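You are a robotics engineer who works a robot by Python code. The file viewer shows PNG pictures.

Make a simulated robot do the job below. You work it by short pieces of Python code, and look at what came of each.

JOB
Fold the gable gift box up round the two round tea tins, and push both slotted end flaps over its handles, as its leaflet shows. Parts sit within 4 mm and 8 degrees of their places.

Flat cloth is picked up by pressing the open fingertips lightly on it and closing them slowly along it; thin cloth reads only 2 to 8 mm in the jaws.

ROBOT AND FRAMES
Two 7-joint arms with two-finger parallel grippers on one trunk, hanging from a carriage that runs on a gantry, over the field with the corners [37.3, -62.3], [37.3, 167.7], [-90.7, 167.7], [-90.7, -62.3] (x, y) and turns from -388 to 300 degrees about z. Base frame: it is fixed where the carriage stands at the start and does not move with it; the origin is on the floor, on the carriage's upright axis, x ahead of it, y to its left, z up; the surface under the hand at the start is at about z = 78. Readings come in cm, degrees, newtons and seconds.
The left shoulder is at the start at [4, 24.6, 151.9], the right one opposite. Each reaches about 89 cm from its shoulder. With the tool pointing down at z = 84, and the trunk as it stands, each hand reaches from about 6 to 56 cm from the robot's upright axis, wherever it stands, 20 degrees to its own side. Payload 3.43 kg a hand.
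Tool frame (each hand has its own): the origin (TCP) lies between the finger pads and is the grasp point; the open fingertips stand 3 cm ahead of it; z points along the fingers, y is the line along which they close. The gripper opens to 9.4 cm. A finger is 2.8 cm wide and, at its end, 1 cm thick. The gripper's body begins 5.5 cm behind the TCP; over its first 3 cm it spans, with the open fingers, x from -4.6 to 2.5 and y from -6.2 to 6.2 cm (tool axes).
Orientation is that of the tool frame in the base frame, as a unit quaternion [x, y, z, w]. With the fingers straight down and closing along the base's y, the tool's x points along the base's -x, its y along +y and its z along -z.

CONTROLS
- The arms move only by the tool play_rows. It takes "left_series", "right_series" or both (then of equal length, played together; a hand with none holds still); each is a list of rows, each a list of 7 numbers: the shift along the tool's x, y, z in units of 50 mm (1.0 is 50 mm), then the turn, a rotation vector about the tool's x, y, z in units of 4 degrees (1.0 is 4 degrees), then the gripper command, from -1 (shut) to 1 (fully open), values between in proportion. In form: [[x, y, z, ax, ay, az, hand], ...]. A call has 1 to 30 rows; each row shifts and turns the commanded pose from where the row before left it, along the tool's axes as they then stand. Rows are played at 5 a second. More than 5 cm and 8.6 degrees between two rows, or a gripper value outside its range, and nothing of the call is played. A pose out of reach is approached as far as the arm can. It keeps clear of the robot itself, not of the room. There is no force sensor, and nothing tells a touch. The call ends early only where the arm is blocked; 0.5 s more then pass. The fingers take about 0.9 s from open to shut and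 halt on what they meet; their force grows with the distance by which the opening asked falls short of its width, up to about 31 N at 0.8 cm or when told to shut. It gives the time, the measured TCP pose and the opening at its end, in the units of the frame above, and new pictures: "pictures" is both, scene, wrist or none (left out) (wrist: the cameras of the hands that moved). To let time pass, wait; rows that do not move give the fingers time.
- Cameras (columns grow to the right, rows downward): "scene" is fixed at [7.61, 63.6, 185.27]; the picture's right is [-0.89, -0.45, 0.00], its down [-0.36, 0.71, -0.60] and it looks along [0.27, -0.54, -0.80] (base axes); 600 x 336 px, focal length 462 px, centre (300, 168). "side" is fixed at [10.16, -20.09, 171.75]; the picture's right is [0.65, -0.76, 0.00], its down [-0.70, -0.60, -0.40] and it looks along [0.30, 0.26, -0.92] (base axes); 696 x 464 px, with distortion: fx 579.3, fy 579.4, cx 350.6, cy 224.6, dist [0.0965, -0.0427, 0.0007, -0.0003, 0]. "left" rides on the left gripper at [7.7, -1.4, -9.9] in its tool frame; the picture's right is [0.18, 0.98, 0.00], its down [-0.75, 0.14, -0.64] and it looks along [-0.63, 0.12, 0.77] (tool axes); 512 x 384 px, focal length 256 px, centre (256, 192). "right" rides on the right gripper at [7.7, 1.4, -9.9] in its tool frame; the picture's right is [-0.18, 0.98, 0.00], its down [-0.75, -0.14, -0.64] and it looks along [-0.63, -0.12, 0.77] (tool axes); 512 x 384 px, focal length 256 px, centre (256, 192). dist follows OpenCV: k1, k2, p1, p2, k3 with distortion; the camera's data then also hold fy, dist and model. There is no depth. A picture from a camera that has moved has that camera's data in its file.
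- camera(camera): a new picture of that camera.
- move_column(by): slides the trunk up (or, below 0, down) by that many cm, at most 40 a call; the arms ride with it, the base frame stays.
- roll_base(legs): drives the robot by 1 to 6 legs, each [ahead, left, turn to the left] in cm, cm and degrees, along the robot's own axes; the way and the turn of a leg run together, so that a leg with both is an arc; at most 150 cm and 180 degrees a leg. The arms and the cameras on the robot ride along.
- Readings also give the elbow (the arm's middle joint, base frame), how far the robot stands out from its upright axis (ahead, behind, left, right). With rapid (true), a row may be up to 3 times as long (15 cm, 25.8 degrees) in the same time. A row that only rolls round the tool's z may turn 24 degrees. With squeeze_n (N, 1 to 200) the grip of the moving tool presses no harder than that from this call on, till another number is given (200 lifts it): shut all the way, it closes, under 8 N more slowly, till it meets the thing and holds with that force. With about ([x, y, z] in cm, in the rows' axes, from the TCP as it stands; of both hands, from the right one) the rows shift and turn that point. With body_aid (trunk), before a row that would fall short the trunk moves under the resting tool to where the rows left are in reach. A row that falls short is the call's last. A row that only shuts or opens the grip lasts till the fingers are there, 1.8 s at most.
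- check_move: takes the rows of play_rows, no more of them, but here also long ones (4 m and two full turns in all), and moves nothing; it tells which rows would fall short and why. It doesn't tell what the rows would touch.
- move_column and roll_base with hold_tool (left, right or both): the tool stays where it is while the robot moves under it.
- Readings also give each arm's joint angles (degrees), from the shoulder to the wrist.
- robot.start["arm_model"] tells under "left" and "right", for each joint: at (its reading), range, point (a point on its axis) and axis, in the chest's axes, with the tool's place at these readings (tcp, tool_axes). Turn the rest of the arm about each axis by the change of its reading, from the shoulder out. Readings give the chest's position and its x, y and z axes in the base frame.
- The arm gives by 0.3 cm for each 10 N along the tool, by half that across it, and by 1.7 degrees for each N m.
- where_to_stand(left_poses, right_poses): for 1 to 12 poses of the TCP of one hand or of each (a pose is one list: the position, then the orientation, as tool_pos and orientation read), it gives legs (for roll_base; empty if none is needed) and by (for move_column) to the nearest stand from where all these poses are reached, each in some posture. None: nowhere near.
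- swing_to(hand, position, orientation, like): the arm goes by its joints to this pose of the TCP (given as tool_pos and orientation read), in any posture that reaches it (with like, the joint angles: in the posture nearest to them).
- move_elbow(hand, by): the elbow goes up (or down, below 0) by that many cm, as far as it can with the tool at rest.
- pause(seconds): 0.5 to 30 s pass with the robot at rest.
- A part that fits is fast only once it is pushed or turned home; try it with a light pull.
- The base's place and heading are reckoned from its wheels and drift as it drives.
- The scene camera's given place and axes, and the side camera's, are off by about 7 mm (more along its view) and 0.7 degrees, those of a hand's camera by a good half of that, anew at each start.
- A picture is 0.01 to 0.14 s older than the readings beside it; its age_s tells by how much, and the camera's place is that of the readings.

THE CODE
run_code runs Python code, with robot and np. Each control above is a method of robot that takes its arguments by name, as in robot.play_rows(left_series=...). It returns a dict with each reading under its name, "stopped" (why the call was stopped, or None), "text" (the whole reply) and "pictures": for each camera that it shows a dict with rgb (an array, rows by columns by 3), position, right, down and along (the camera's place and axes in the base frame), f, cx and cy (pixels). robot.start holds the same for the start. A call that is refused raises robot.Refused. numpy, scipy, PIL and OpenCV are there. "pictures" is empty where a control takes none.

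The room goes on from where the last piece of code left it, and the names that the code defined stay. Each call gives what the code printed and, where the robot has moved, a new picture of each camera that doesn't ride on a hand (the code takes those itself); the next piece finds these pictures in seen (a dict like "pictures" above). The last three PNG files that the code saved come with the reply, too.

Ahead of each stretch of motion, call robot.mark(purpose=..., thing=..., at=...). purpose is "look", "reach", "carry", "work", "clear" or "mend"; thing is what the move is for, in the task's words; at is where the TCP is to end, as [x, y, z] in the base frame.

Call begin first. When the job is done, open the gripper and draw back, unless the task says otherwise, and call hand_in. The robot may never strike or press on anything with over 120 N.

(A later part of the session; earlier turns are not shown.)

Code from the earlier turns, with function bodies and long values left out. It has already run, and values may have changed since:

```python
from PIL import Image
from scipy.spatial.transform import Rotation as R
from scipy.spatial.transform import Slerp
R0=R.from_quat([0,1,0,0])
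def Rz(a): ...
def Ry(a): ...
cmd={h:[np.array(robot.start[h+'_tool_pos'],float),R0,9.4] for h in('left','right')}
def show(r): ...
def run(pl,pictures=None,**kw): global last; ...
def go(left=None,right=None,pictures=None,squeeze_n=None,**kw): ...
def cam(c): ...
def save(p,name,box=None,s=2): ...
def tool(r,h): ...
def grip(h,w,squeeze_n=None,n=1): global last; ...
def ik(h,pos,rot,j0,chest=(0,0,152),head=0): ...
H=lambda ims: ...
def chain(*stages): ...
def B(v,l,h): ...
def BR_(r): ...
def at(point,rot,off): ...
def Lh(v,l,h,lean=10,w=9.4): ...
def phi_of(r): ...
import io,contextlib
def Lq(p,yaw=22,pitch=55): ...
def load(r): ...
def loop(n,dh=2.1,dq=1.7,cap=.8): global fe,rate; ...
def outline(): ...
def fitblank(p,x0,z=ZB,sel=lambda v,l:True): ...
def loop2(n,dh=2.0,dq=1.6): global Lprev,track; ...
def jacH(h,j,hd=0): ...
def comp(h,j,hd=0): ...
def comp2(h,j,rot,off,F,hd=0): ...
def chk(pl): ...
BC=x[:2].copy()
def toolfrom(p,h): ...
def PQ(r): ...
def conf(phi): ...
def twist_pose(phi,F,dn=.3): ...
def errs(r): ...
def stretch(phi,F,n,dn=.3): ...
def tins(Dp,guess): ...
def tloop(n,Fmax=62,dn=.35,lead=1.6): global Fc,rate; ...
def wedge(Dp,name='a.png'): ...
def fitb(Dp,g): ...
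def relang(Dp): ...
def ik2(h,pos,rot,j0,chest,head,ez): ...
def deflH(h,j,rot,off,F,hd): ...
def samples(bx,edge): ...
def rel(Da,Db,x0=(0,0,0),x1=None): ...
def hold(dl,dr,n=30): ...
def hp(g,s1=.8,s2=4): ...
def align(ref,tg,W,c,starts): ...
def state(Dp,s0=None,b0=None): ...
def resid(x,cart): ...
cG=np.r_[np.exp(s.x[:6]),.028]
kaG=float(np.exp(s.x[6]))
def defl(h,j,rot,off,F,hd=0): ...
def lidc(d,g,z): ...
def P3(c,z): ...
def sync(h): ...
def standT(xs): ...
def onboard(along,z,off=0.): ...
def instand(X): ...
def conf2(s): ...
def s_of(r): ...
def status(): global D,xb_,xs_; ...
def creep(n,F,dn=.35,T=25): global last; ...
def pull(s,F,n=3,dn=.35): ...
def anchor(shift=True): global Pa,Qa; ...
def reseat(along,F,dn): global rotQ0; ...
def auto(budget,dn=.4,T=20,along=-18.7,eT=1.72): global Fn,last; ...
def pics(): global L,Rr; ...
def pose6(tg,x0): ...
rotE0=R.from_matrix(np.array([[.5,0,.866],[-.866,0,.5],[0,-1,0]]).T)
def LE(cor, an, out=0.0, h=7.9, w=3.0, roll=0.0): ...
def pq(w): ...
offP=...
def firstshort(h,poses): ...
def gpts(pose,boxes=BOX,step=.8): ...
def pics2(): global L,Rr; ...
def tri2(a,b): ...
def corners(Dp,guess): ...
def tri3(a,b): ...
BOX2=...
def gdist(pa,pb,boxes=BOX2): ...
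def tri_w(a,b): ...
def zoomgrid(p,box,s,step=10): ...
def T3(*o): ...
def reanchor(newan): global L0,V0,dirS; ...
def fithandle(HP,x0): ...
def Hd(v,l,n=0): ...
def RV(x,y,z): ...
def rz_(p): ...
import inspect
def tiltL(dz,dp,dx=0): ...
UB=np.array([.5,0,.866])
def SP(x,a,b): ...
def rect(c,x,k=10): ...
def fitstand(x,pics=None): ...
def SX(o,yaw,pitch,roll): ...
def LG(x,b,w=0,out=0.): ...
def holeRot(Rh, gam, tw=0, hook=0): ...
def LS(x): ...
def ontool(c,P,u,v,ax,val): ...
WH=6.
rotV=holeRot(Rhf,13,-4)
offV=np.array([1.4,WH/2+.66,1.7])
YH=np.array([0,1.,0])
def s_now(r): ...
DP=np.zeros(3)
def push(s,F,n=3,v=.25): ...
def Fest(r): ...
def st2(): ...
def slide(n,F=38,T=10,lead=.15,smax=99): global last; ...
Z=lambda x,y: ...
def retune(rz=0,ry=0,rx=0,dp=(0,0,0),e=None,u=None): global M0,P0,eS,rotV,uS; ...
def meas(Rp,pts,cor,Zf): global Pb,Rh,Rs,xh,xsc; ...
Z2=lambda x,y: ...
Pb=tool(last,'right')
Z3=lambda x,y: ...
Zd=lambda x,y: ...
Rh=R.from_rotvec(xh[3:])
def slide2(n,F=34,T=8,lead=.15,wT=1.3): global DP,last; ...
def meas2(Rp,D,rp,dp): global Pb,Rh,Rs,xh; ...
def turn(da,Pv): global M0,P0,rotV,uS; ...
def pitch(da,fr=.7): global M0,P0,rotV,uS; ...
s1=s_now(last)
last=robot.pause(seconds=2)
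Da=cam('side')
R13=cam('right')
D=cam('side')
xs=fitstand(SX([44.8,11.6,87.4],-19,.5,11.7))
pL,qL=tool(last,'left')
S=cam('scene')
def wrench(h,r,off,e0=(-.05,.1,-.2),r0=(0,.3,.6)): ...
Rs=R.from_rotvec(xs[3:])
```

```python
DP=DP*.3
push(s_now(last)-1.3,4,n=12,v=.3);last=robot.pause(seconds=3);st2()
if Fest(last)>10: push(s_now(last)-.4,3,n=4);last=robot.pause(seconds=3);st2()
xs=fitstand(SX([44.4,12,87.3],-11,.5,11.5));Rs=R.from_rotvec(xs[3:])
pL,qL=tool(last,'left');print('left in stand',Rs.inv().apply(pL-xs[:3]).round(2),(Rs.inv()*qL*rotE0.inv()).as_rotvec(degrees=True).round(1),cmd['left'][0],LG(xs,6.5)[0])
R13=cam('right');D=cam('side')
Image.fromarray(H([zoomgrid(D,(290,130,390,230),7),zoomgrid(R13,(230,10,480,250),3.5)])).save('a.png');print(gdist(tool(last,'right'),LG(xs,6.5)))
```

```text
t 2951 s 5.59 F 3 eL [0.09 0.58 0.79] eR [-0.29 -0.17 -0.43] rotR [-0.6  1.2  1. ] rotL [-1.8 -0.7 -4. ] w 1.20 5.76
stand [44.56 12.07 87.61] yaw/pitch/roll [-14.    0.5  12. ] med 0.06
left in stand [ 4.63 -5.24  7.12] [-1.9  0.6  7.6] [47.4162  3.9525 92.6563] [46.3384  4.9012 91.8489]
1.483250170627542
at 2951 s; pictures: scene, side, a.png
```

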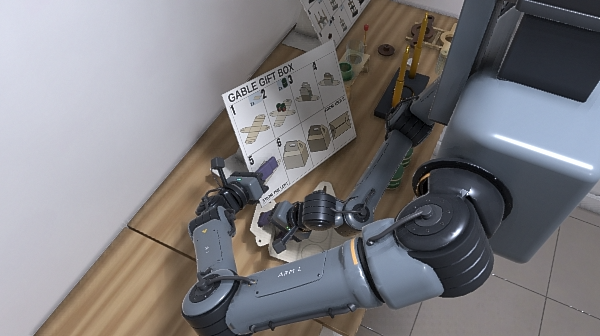

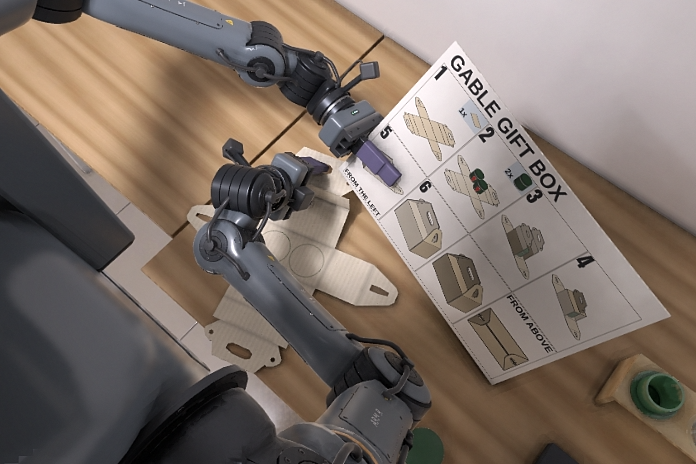

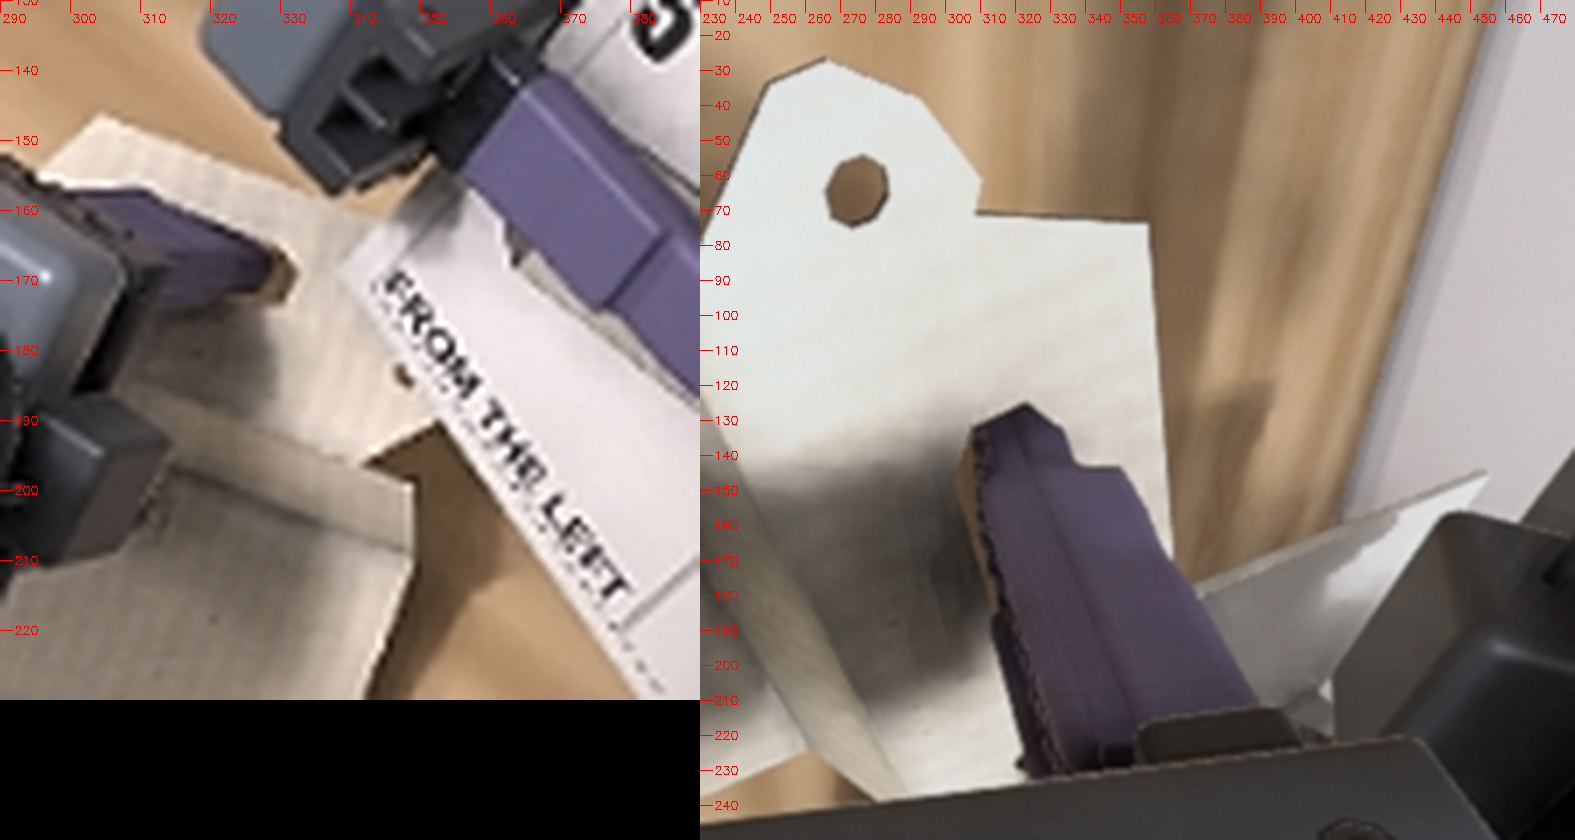

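```python
ub=Rs.apply(UB)
with contextlib.redirect_stdout(io.StringIO()):
    g=LG(xs,6.7,0,.05);q1=Rz(3)*g[1]
    go(left=[[g[0]+[0,0,-.15],q1,0]],v=.25,w=1.,squeeze_n=5);grip('left',0,squeeze_n=200,n=3)
last=robot.pause(seconds=1);show(last);xs=fitstand(xs);Rs=R.from_rotvec(xs[3:])
pL,qL=tool(last,'left');print('left in stand',Rs.inv().apply(pL-xs[:3]).round(2),(Rs.inv()*qL*rotE0.inv()).as_rotvec(degrees=True).round(1))
R13=cam('right');D=cam('side')
Image.fromarray(H([zoomgrid(D,(290,130,390,230),7),zoomgrid(R13,(230,10,480,250),3.5)])).save('a.png');print(gdist(tool(last,'right'),tool(last,'left')))
```

```text
left [46.39  5.25 92.19] err [-0.0502  0.3608  0.3123] rot err [-0.   0.2 -2.2] w 0.74 j [61.1, 30.2, -104.0, 73.5, -8.4, 50.6, -103.4]
right [39.7  15.09 85.79] err [-0.2405  0.016  -0.3356] rot err [-0.4  1.1  0.7] w 5.83 j [25.3, 2.0, -88.7, 87.8, 63.1, -76.1, 111.8]
t 2959.4 stopped None chest [0.26, 5.77, 133.11]
stand [44.42 12.4  87.99] yaw/pitch/roll [-14.1   0.5  12.5] med 0.06
left in stand [ 3.61 -5.38  5.53] [-0.6  0.4  0.9]
1.5104967034408507
at 2960 s; pictures: scene, side, a.png
```

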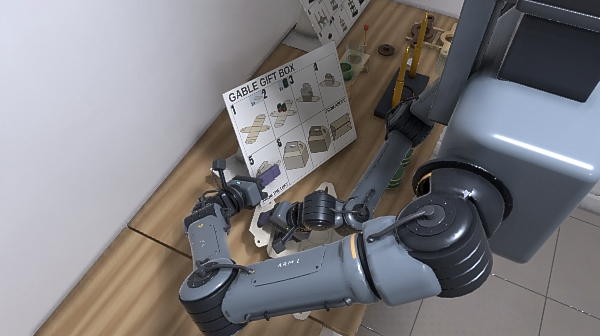

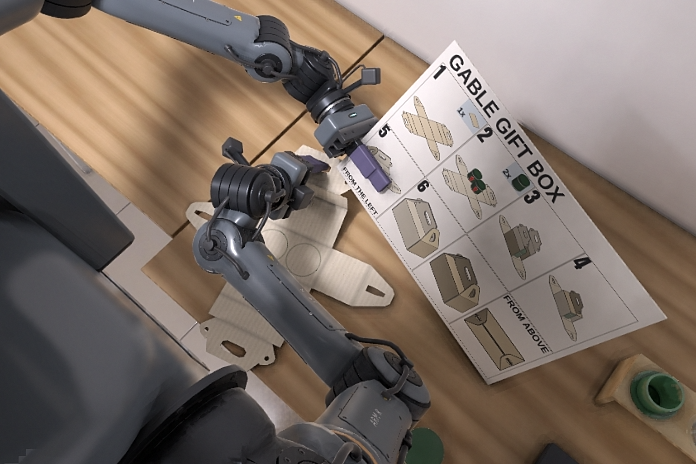

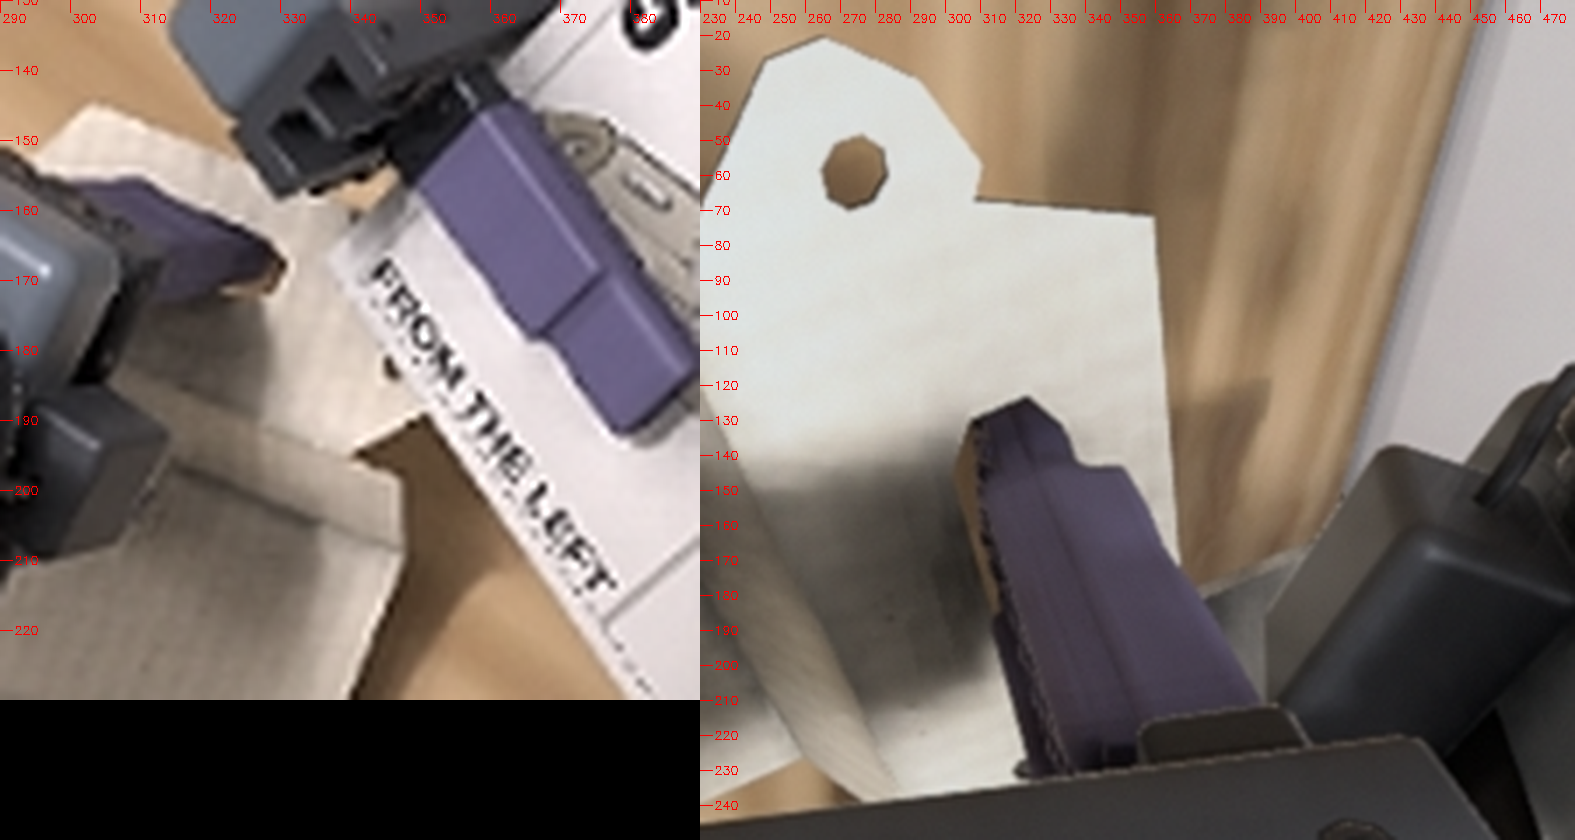

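```python
meas2(R13,D,{'BL':(1155,215),'notchL':(974,201),'smallL':(855,172),'holeL_near':(972,421),'holeL_far':(1026,396),'smallR':(1027,772)},{'BL':(95,102),'baseR':(352,453),'smallR':(398,365)})
eS=Rs.apply([0,1,0]);uS=Rs.apply([-.17,.98,-.08]);uS/=np.linalg.norm(uS);DP=np.zeros(3)
cpt=xs[:3]+Rs.apply([.6,-2.8,0]);cl=cmd['left'];L0=[cpt+Rz(4).apply(cl[0]-cpt),Rz(4)*cl[1]]
gapx=np.array([Pb[1].inv().apply(Hd(18.15,2.17)-Pb[0])[0]-1.4,0,0]);P0=cmd['right'][0]+rotV.apply(gapx)
pL,qL=tool(last,'left');M0=(Pb[0]+Pb[1].apply(offV+gapx))-(pL+qL.apply(offP))
robot.mark(purpose='mend',thing='far handle of the box, wedged in the leaflet stand',at=(P0+4*eS-2*YH).round(1).tolist())
push(.2,28,n=10);last=robot.pause(seconds=2);st2()
slide(8,F=42,T=12,lead=.12);xs=fitstand(SX([44.5,12,87.8],-15,.5,12));R13=cam('right');D=cam('side')
Image.fromarray(H([zoomgrid(D,(290,130,390,230),7),zoomgrid(R13,(230,10,480,250),3.5)])).save('a.png');print(gdist(tool(last,'right'),tool(last,'left')))
```

```text
[43.19 15.21 86.89] 1.3 twist 32.5 pitch 29.3 hole end in tool [1.98 3.1  1.12] [[0.17, 0.98, -0.05], [0.98, -0.16, 0.11], [0.1, -0.07, -0.99]]
[[1.57, 0.08, 0.31], [0.59, -1.79, -0.25], [1.0, -3.07, -0.03], [0.79, -4.18, -0.16]]
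t 2964 s -0.09 F 26 eL [0.05 1.41 0.11] eR [ 0.06 -0.84 -0.39] rotR [-1.4  0.5  1.8] rotL [-1.  -0.7 -2.8] w 1.05 5.85
t 2977 s -0.06 F 35 eL [0.3  1.73 0.21] eR [ 0.1 -1.1 -0.5] rotR [-2.3  0.6  2.5] rotL [-1.1 -0.5 -2.9] w 1.21 5.82
t 2990 s 0.14 F 32 eL [0.08 1.64 0.31] eR [-0.02 -0.99 -0.6 ] rotR [-2.3  0.9  2.6] rotL [-1.  -0.6 -3.1] w 1.17 5.75
t 3003 s 0.31 F 39 eL [0.09 1.44 0.34] eR [ 0.05 -1.2  -0.75] rotR [-2.4  1.   2.5] rotL [-1.1 -0.6 -3. ] w 1.21 5.75
t 3016 s 0.25 F 40 eL [0.17 1.62 0.4 ] eR [ 0.04 -1.22 -0.78] rotR [-2.5  1.1  2.4] rotL [-1.1 -0.7 -3.2] w 1.21 5.78
t 3028 s 0.24 F 40 eL [0.2  1.54 0.43] eR [ 0.13 -1.27 -0.68] rotR [-2.2  1.   2.4] rotL [-1.3 -0.5 -3.4] w 1.20 5.73
t 3041 s 0.30 F 40 eL [0.26 1.46 0.41] eR [ 0.15 -1.27 -0.66] rotR [-2.1  1.1  2.4] rotL [-1.2 -0.6 -3.5] w 1.22 5.73
t 3054 s 0.42 F 39 eL [0.2  1.45 0.49] eR [ 0.15 -1.18 -0.82] rotR [-2.3  1.1  2.3] rotL [-1.1 -0.6 -3.5] w 1.24 5.75
t 3066 s 0.43 F 42 eL [0.16 1.47 0.45] eR [ 0.19 -1.32 -0.72] rotR [-2.4  1.1  2.3] rotL [-1.1 -0.6 -3.4] w 1.25 5.76
stand [44.92 12.6  87.83] yaw/pitch/roll [-18.3   0.6  12.2] med 0.06
1.7110191204375955
at 3067 s; pictures: scene, side, a.png
```

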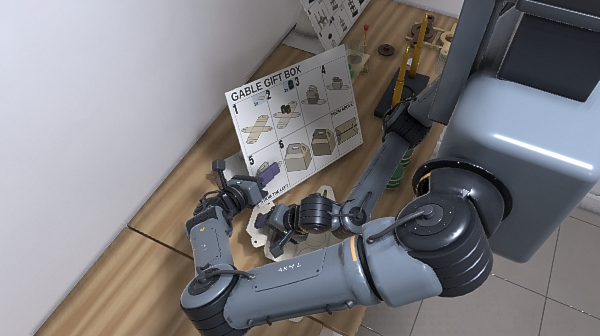

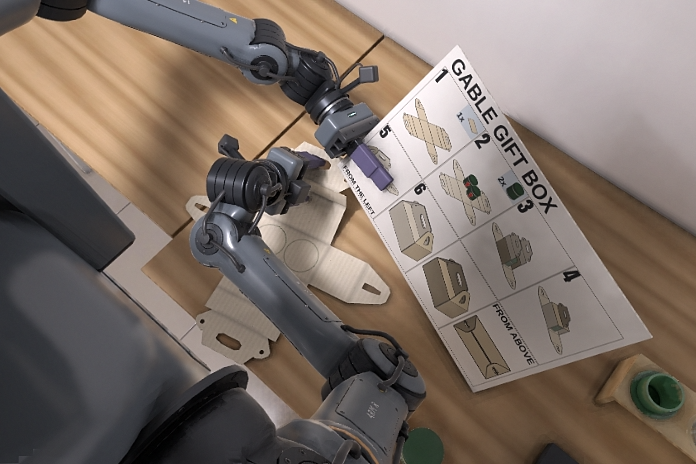

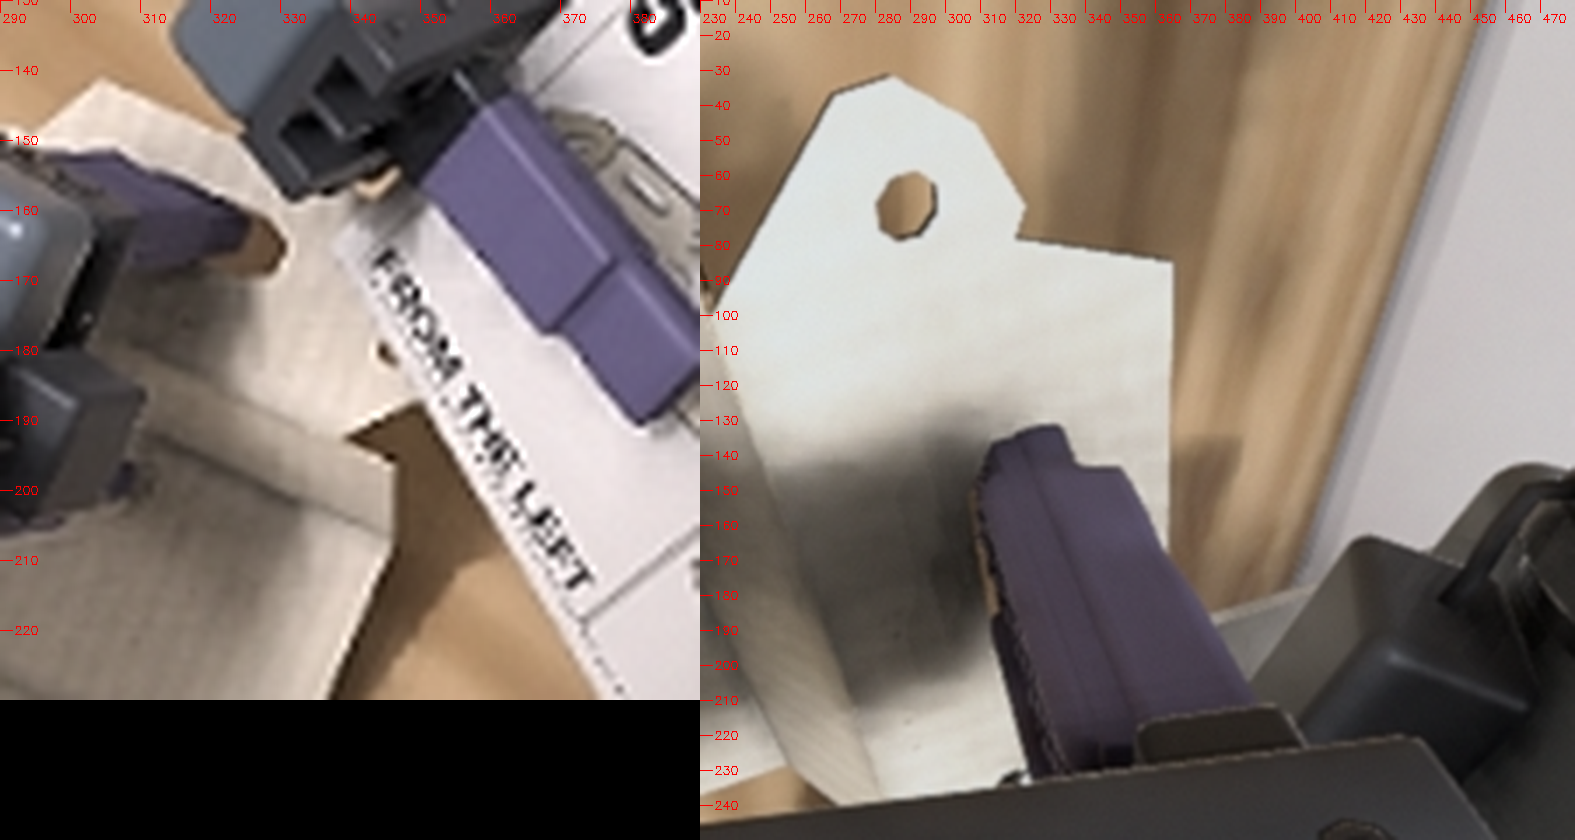

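```python
meas2(R13,D,{'BL':(1174,263),'notchL':(1015,238),'smallL':(907,206),'smallR':(1018,784)},{'BL':(99,79),'baseR':(345,438),'smallR':(392,351)})
def fbox(W): return [((-1.4,1.4),(W/2,W/2+1.2),(.4,3)),((-1.5,1.5),(W/2,W/2+1.75),(-5.5,.4)),((-1.6,1.6),(-W/2-1.8,-W/2),(-5.5,3))]+BOX2[2:]
def gd2(pr,pl_,W=6,det=False):
    o=[]
    for fb in fbox(W):
        X=pl_[1].inv().apply(gpts(pr,[fb],.4)-pl_[0]);o.append([np.linalg.norm(np.maximum(0,np.maximum(np.array(b)[:,0]-X,X-np.array(b)[:,1])),axis=1).min() for b in BOX2])
    o=np.array(o);return (round(float(o.min()),2),np.unravel_index(o.argmin(),o.shape)) if det else round(float(o.min()),2)
Pv=Hd(18.1,-5.6);pr,qr=tool(last,'right');cp=pr+qr.apply(offV);nn=Rh.apply([0,0,1])
for da in(0,-8,-14,-20):
    Q=R.from_rotvec(np.radians(da)*nn);q2=Q*qr*Rz(7);c2=Pv+Q.apply(cp-Pv);P_=[c2-q2.apply(offV),q2,6];print(da,gd2(P_,tool(last,'left'),6,True),firstshort('right',[P_]))
```

```text
[43.66 15.56 87.01] 1.7 twist 34.4 pitch 22.6 hole end in tool [1.52 3.33 1.05] [[0.11, 0.99, -0.08], [0.97, -0.09, 0.21], [0.21, -0.1, -0.97]]
[[1.58, 0.26, 0.21], [0.61, -1.64, -0.2], [1.07, -2.91, -0.01], [0.88, -4.02, -0.09]]
0 (1.91, (np.int64(3), np.int64(2))) None
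-8 (1.45, (np.int64(3), np.int64(2))) None
-14 (1.06, (np.int64(1), np.int64(4))) None
-20 (0.3, (np.int64(1), np.int64(4))) None
at 3070 s; pictures: scene, side
```

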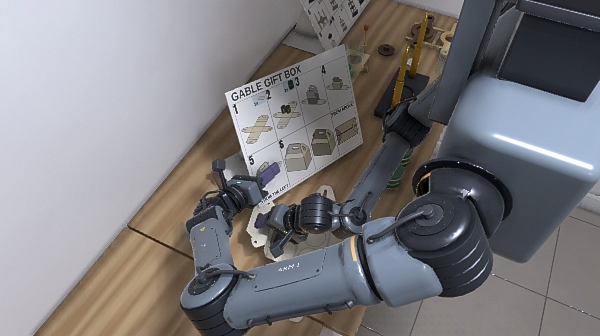

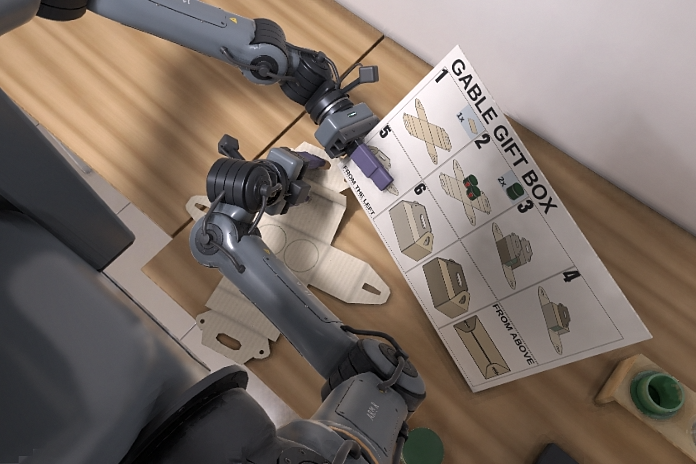

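```python
s1=s_now(last)-.35
push(s1,10,n=8);last=robot.pause(seconds=3);st2()
retune(6,0,0);Pv=Hd(18.6,-4.6);s1=s_now(last)
for k in range(9):
    if last['left_gripper_width']<1.35: turn(-2,Pv)
    push(s1,10,n=4);last=robot.pause(seconds=6);st2()
    if last['left_gripper_width']>1.8 or gd2(tool(last,'right'),tool(last,'left'))<.7: break
xs=fitstand(SX([44.5,12,87.8],-14,.5,12));R13=cam('right');D=cam('side')
Image.fromarray(H([zoomgrid(D,(290,130,390,230),7),zoomgrid(R13,(230,10,480,250),3.5)])).save('a.png');print(gd2(tool(last,'right'),tool(last,'left')))
```

```text
t 3078 s -0.38 F 16 eL [0.13 0.67 0.51] eR [-0.22 -0.51 -0.5 ] rotR [-0.5  0.9  1. ] rotL [-0.4 -0.2 -3.2] w 1.00 5.76
t 3086 s -0.49 F 10 eL [-0.03  0.62  0.26] eR [-0.11 -0.35 -0.4 ] rotR [-1.2  0.7  1.5] rotL [-0.1 -0.3 -2.7] w 1.03 5.86
t 3094 s -0.60 F 12 eL [-0.03  0.7   0.24] eR [-0.14 -0.41 -0.34] rotR [-1.   0.6  1.5] rotL [-0.1 -0.2 -2.7] w 1.02 5.87
t 3101 s -0.72 F 13 eL [-0.13  0.84  0.26] eR [-0.08 -0.41 -0.43] rotR [-0.8  0.7  1.3] rotL [-0.2 -0.3 -2.6] w 1.03 5.98
t 3108 s -0.78 F 15 eL [-0.11  0.84  0.29] eR [-0.13 -0.48 -0.52] rotR [-1.1  0.8  1.4] rotL [-0.5 -0.3 -2.8] w 1.04 6.02
t 3115 s -0.93 F 18 eL [-0.05  0.92  0.24] eR [-0.21 -0.54 -0.61] rotR [-1.1  0.7  1.4] rotL [-0.5 -0.2 -3. ] w 1.03 6.05
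t 3122 s -0.80 F 13 eL [0.07 0.98 0.27] eR [ 0.03 -0.43 -0.4 ] rotR [-1.1  0.9  1. ] rotL [-0.8 -0.3 -2.8] w 1.04 6.09
t 3129 s -0.85 F 16 eL [0.01 0.95 0.35] eR [ 0.05 -0.54 -0.55] rotR [-1.4  0.7  1.6] rotL [-0.7 -0.3 -3. ] w 1.11 6.04
t 3137 s -0.70 F 14 eL [0.05 0.92 0.2 ] eR [-0.02 -0.45 -0.41] rotR [-1.3  1.   1.4] rotL [-0.5 -0.2 -3. ] w 1.14 6.09
t 3144 s -0.90 F 19 eL [0.1  0.93 0.22] eR [-0.08 -0.65 -0.49] rotR [-1.2  0.6  1.5] rotL [-0.6 -0.  -2.8] w 1.12 6.09
stand [45.12 12.98 88.67] yaw/pitch/roll [-16.5   0.5  13.4] med 0.06
0.58
at 3144 s; pictures: scene, side, a.png
```

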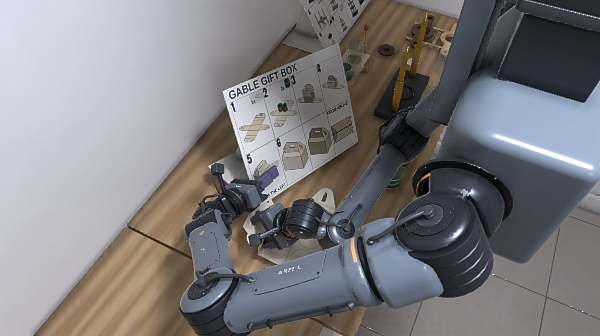

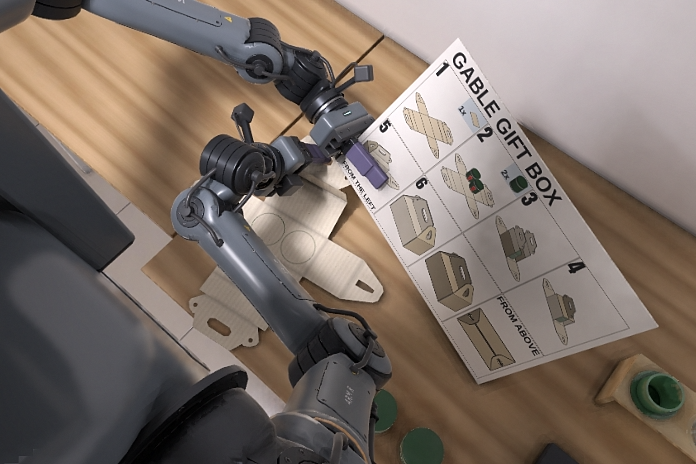

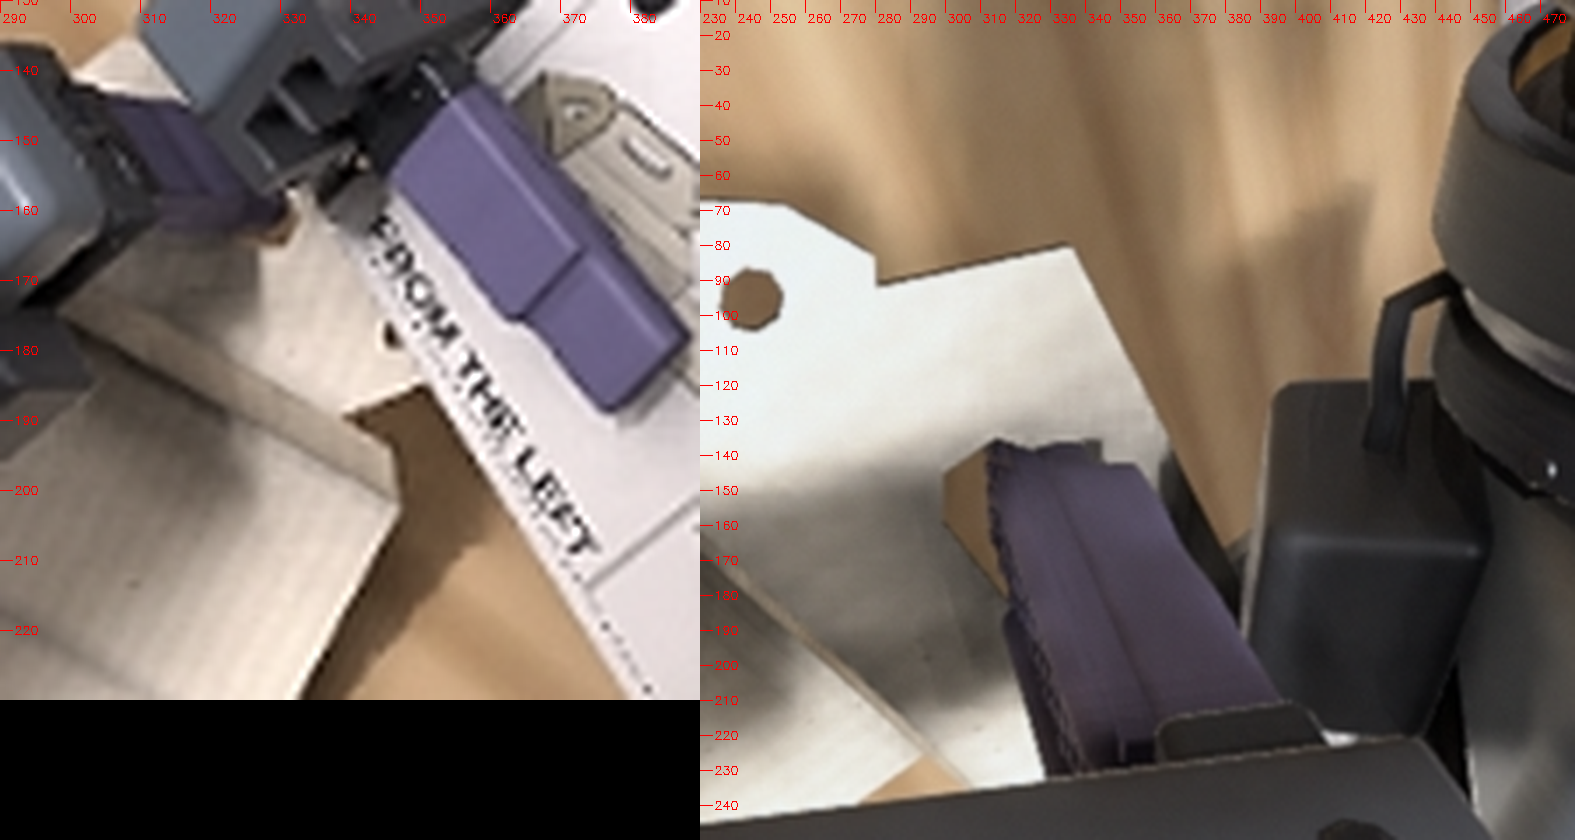

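```python
meas2(R13,D,{'BL':(1073,246),'notchL':(877,287),'smallL':(751,299),'holeL_near':(945,474),'holeL_far':(996,440),'holeL_c':(943,520)},{'BL':(126,38),'baseR':(343,416),'smallR':(397,335)})
pL,qL=tool(last,'left');print('left in stand',Rs.inv().apply(pL-xs[:3]).round(2),(Rs.inv()*qL*rotE0.inv()).as_rotvec(degrees=True).round(1))
print('near tip',Pb[0]+Pb[1].apply([0,-4.1,3]),last['right_joint angles'],'z',Pb[1].apply([0,0,1]))
```

```text
[44.19 15.52 87.78] 1.4 twist 28.5 pitch 32.7 hole end in tool [1.64 2.62 0.55] [[0.44, 0.9, -0.08], [0.9, -0.43, 0.07], [0.03, -0.1, -0.99]]
[[1.6, -0.43, 0.64], [0.56, -2.21, -0.05], [0.88, -3.52, 0.14], [0.62, -4.61, -0.05]]
left in stand [ 3.49 -5.35  4.79] [-2.1  1.3  6.6]
near tip [39.9016 18.1471 81.601 ] [24.9, -7.2, -85.8, 77.2, 73.1, -76.7, 122.0] z [ 0.5999 -0.0477 -0.7986]
at 3144 s; pictures: none, as the robot has not moved
```

```python
retune(-22,0,0,dp=(-.1,-.9,0))
push(s_now(last)-.1,0,n=16,v=.3);st2()
zt=rotV.apply([0,0,1]);c=cmd['right']
robot.mark(purpose='mend',thing='far handle of the box, wedged in the leaflet stand',at=(c[0]-6*zt).round(1).tolist())
go(right=[[c[0]-3*zt,None,WH],[c[0]-6*zt,None,WH]],v=.8);last=robot.pause(seconds=1)
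xs=fitstand(xs);R14=cam('right');D=cam('side')
Image.fromarray(H([zoomgrid(D,(290,130,390,230),7),zoomgrid(R14,(230,10,480,250),3.5)])).save('a.png')
```

```text
t 3151 s -1.57 F 9 eL [0.05 0.56 0.25] eR [-0.06 -0.2  -0.25] rotR [0.4 1.1 0.2] rotL [-0.   0.1 -2.3] w 0.77 5.91
left [46.64  5.9  92.01] err [-0.1238  0.3518  0.1323] rot err [ 0.   0.4 -1.5] w 0.73 j [59.0, 32.9, -101.8, 76.6, -6.7, 45.9, -102.4]
right [36.93 16.12 91.01] err [ 0.0338 -0.0085 -0.0635] rot err [0.5 0.5 0.4] w 5.99 j [46.6, -1.5, -110.3, 94.1, 69.3, -100.9, 129.8]
t 3153.5 stopped None chest [0.29, 5.79, 133.19]
stand [44.41 12.59 88.57] yaw/pitch/roll [-9.2  1.2 13. ] med 0.05
at 3155 s; pictures: scene, side, a.png
```

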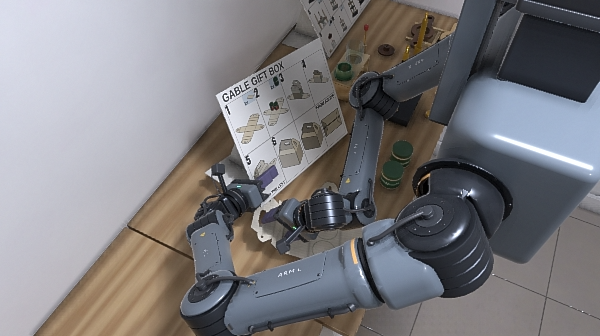

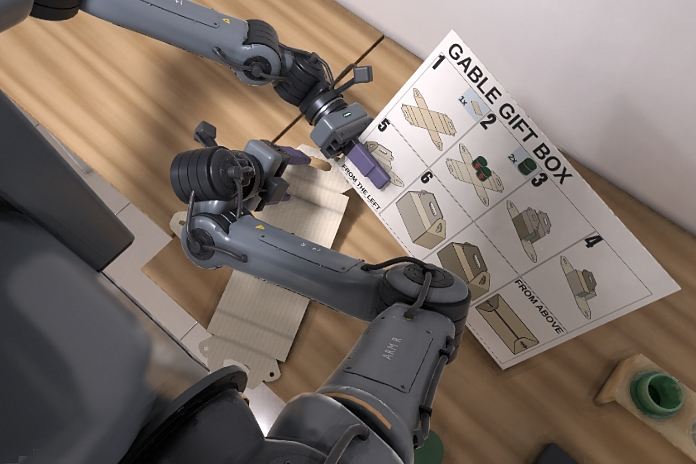

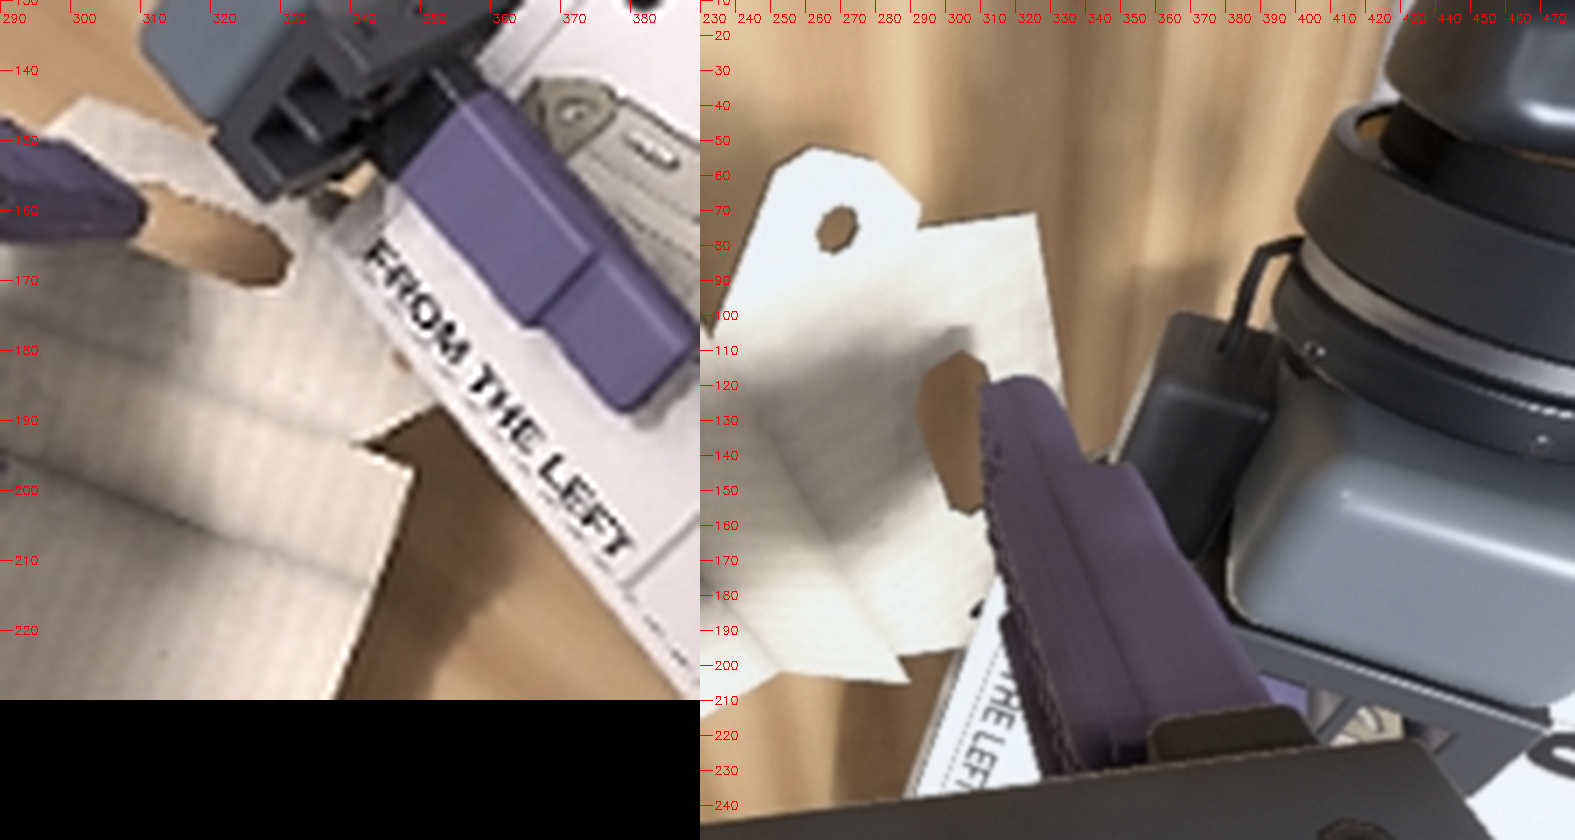

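```python
print(last['right_elbow'],last['left_elbow'],SP(xs,42,29.85),SP(xs,21,29.85),SP(xs,0,29.85))
meas2(R14,D,{'BL':(1036,213),'notchL':(917,229),'smallL':(838,229),'holeL_near':(933,365),'holeL_far':(963,350),'baseR':(870,657),'smallR':(983,608),'baseL':(712,338)},{'BL':(86,95),'baseR':(352,444),'smallR':(407,360)})
print(last['text'][:1500])
```

```text
[28.0, -14.79, 108.79] [29.65, 45.97, 117.15] [ 52.0287 -35.9821 103.9866] [ 55.386  -15.7975 108.7102] [ 58.7432   4.387  113.4338]
[42.89 14.89 88.09] 6.1 twist 29.6 pitch 12.1 hole end in tool [0.87 2.84 5.36] [[0.29, 0.93, -0.24], [0.9, -0.18, 0.39], [0.32, -0.33, -0.89]]
[[1.9, -0.39, -0.18], [0.71, -2.2, -0.45], [1.11, -3.5, -0.38], [0.81, -4.59, -0.45]]
time: 3154.5
left_tool_pos: [46.64, 5.92, 92.01]
left_orientation: [0.645, -0.433, 0.268, 0.57]
left_gripper_width: 0.73
left_joint angles: [59.0, 32.9, -101.8, 76.6, -6.7, 45.9, -102.4]
left_elbow: [29.65, 45.97, 117.15]
right_tool_pos: [36.68, 16.18, 90.96]
right_orientation: [0.666, 0.675, 0.209, 0.239]
right_gripper_width: 5.99
right_joint angles: [46.6, -1.6, -110.4, 94.0, 69.2, -101.0, 129.9]
right_elbow: [28.0, -14.79, 108.79]
trunk travel left (down, up): [-56.5, 21.6]
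robot x, y, heading: [0.51, 5.89, -0.1]
stands out: [55.5, 9.4, 48.2, 31.0]
chest position: [0.29, 5.79, 133.19]
chest axes: [[1.0, -0.0028, -0.0001], [0.0028, 1.0, -0.0001], [0.0001, 0.0001, 1.0]]
at 3155 s; pictures: none, as the robot has not moved
```

```python
def LG2(x,b,tilt,w=0,out=0.):
    Rs=R.from_rotvec(x[3:]);rot=Rs*R.from_rotvec(np.radians(tilt)*np.array([.866,0,-.5]))*rotE0
    tip=x[:3]+Rs.apply(b*UB+[.866*.3,-8.4+out,-.15]);return [at(tip,rot,[0,0,3]),rot,w]
xm=SX([45.2,13.3,83.5],-12,0.5,7);xf=SX([46,14,78.55],-15,0.5,0.2)
g1=LG2(xm,6.0,5);g2=LG2(xf,6.1,12)
print(cmd['left'][0],LG2(xs,5.9,0)[0],g2[0],'lowest',gpts(g2,BOX2)[:,2].min())
def RP(p,yaw=-15,pitch=25): return Lq(p,yaw,pitch)
Rf=R.from_rotvec(xf[3:]);q0=xf[:3]+Rf.apply([-3.5,-28,0])
a1=[cmd['right'][0]+[-2,-5,4],None,3];a2=RP([q0[0],q0[1],86])
robot.mark(purpose='mend',thing='leaflet stand that holds the far handle fast',at=g2[0].round(1).tolist())
plr=chain(({'right':[a1,a2]},dict(v=3)))
pll=chain(({'left':[g1,g2]},dict(v=.6,w=1.5)))
print(chk(plr),chk(pll))
run(plr);run(pll,squeeze_n=8);last=robot.pause(seconds=2);show(last)
xs=fitstand(xf)
```

```text
[46.7638  5.5482 91.8777] [46.6374  5.7707 92.118 ] [48.1261  7.7515 84.1718] lowest 80.4810506148106
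12 every row is in reach
16 every row is in reach
True True
left [46.79  5.93 92.05] err [0.0262 0.3818 0.1723] rot err [ 0.1  0.2 -1.2] w 0.73 j [58.8, 32.9, -101.8, 76.5, -6.5, 45.8, -102.5]
right [ 34.28 -11.79  88.48] err [ 0.133   0.0216 -0.2389] rot err [0.6 0.6 0.6] w 0.0 j [12.0, 38.7, -72.3, 124.3, 70.8, -88.2, 108.7]
t 3158.0 stopped None chest [0.19, 5.83, 133.33]
left [48.06  8.27 84.42] err [-0.0661  0.5185  0.2482] rot err [-0.1 -0.1 -0.2] w 0.73 j [55.6, 14.3, -110.9, 38.3, -5.9, 75.9, -108.0]
right [ 34.27 -11.71  88.48] err [ 0.123   0.1016 -0.2389] rot err [0.5 0.5 0.7] w 0.0 j [12.1, 38.7, -72.5, 124.3, 70.8, -88.1, 108.9]
t 3162.0 stopped None chest [0.23, 5.82, 133.32]
left [48.01  8.26 84.41] err [-0.1161  0.5085  0.2382] rot err [-0.1 -0.1 -0.2] w 0.73 j [55.7, 14.3, -111.0, 38.4, -6.0, 75.8, -107.9]
right [ 34.25 -11.7   88.47] err [ 0.103   0.1116 -0.2489] rot err [0.5 0.5 0.7] w 0.0 j [12.1, 38.7, -72.5, 124.3, 70.8, -88.1, 108.9]
t 3164.0 stopped None chest [0.22, 5.83, 133.32]
stand [46.49 14.05 80.01] yaw/pitch/roll [-15.9   0.7   1.3] med 0.04
at 3164 s; pictures: scene, side
```

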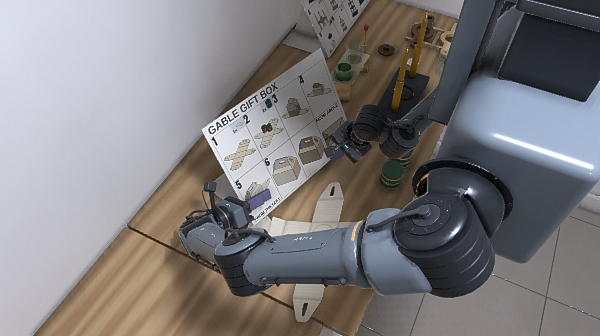

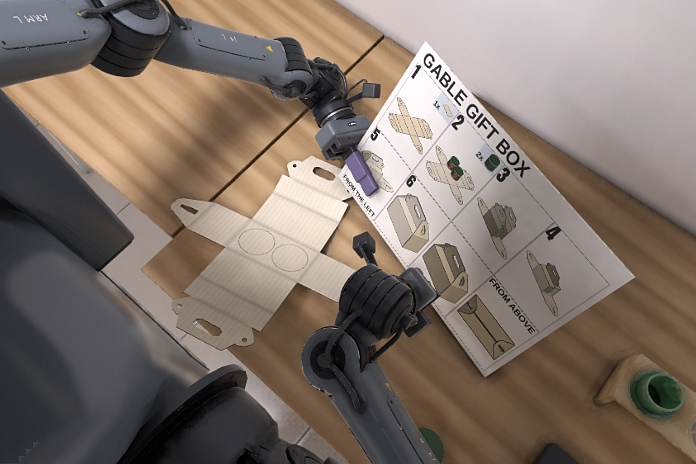

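```python
D=seen['side'];xb=fitb(D,[27.3,12.5,13]);print('blank',xb)
def WB(v,l,z,x=None):
    x=xb if x is None else x;return np.r_[x[:2],z]+Rz(x[2]).apply([v,l,0])
print(WB(-18.1,0,78.3),WB(-9.5,0,78.3),WB(18.1,-6.15,78.3))
zl=cmd['left'][1].apply([0,0,1]);c=cmd['left']
for nm,rot in(('cam back',Rz(xb[2])*Ry(8)*R0),('cam fwd',Rz(xb[2]+180)*R0),('cam left',Rz(xb[2]-90)*R0)):
    tp=WB(-8,0,78.3);Pp=[at(tp,rot,[0,0,3]),rot,9.4];print(nm,firstshort('left',[[c[0]-10*zl,c[1],3],[Pp[0]+[8,10,12],Slerp([0,1],R.concatenate([c[1],rot]))(.6),6],[Pp[0]+[0,0,5],rot,9.4],Pp]),ik('left',Pp[0],rot,np.array(last['left_joint angles']),last['chest position']))
```

```text
blank [25.8518 12.6694  9.5117]
[ 8.0006  9.6784 78.3   ] [16.4824 11.0996 78.3   ] [44.7192  9.595  78.3   ]
cam back None (array([  72.593 ,    8.9283, -129.6177,  115.0946,  -53.6989,  -25.276 , -159.5854]), np.float64(0.001832902242394595))
cam fwd None (array([  64.6021,   10.0985, -123.2765,  116.1405,  -66.1707,  -38.6841,   24.7531]), np.float64(0.003391841602019826))
cam left None (array([ -7.2914,  24.7433, -67.5611, 118.5706,  38.7415, -93.7651, -49.4768]), np.float64(0.0019065950698055887))
at 3168 s; pictures: scene, side
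```

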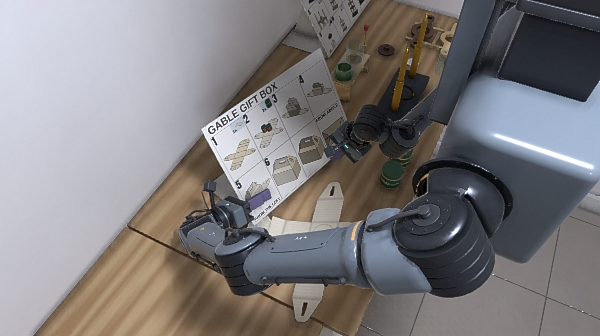

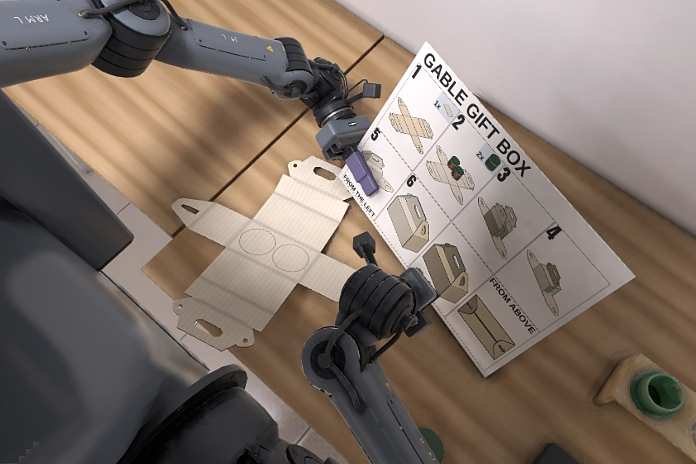

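```python
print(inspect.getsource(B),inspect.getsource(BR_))
BC=np.array(xb[:2]) if np.size(BC)==2 else np.r_[xb[:2],BC[2]];BA=xb[2];print(B(0,0,0),B(-18.13,0,0))
hov=Lh(-18.0,0,2.2);c=cmd['left'];zl=c[1].apply([0,0,1])
mid=[np.array([28,24,97.]),Slerp([0,1],R.concatenate([c[1],hov[1]]))(.65),7]
robot.mark(purpose='mend',thing='near handle of the box, as an anchor',at=hov[0].round(1).tolist())
pl=chain(({'left':[[c[0]-.5*zl,c[1],2.5]]},dict(v=1,nmin=3)),({'left':[[c[0]-10*zl+[0,0,.5],c[1],2.5]]},dict(v=2)),({'left':[mid,[hov[0]+[2,1,5],hov[1],9.4],hov]},dict(v=3)))
if chk(pl): run(pl,squeeze_n=200)
last=robot.pause(seconds=1);La=cam('left');D=cam('side');xs=fitstand(xs);xb=fitb(D,xb);print(xb)
save(La,'a.png',None,2.5)
```

```text
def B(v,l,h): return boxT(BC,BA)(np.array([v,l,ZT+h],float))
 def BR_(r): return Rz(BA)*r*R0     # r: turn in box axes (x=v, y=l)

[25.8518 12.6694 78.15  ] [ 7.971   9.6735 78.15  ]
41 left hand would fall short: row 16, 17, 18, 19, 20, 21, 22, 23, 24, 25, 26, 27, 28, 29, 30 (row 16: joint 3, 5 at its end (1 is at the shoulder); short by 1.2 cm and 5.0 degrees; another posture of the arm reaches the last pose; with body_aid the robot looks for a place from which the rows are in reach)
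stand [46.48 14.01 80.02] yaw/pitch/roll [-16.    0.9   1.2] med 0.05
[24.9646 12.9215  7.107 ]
at 3169 s; pictures: scene, side, a.png
```

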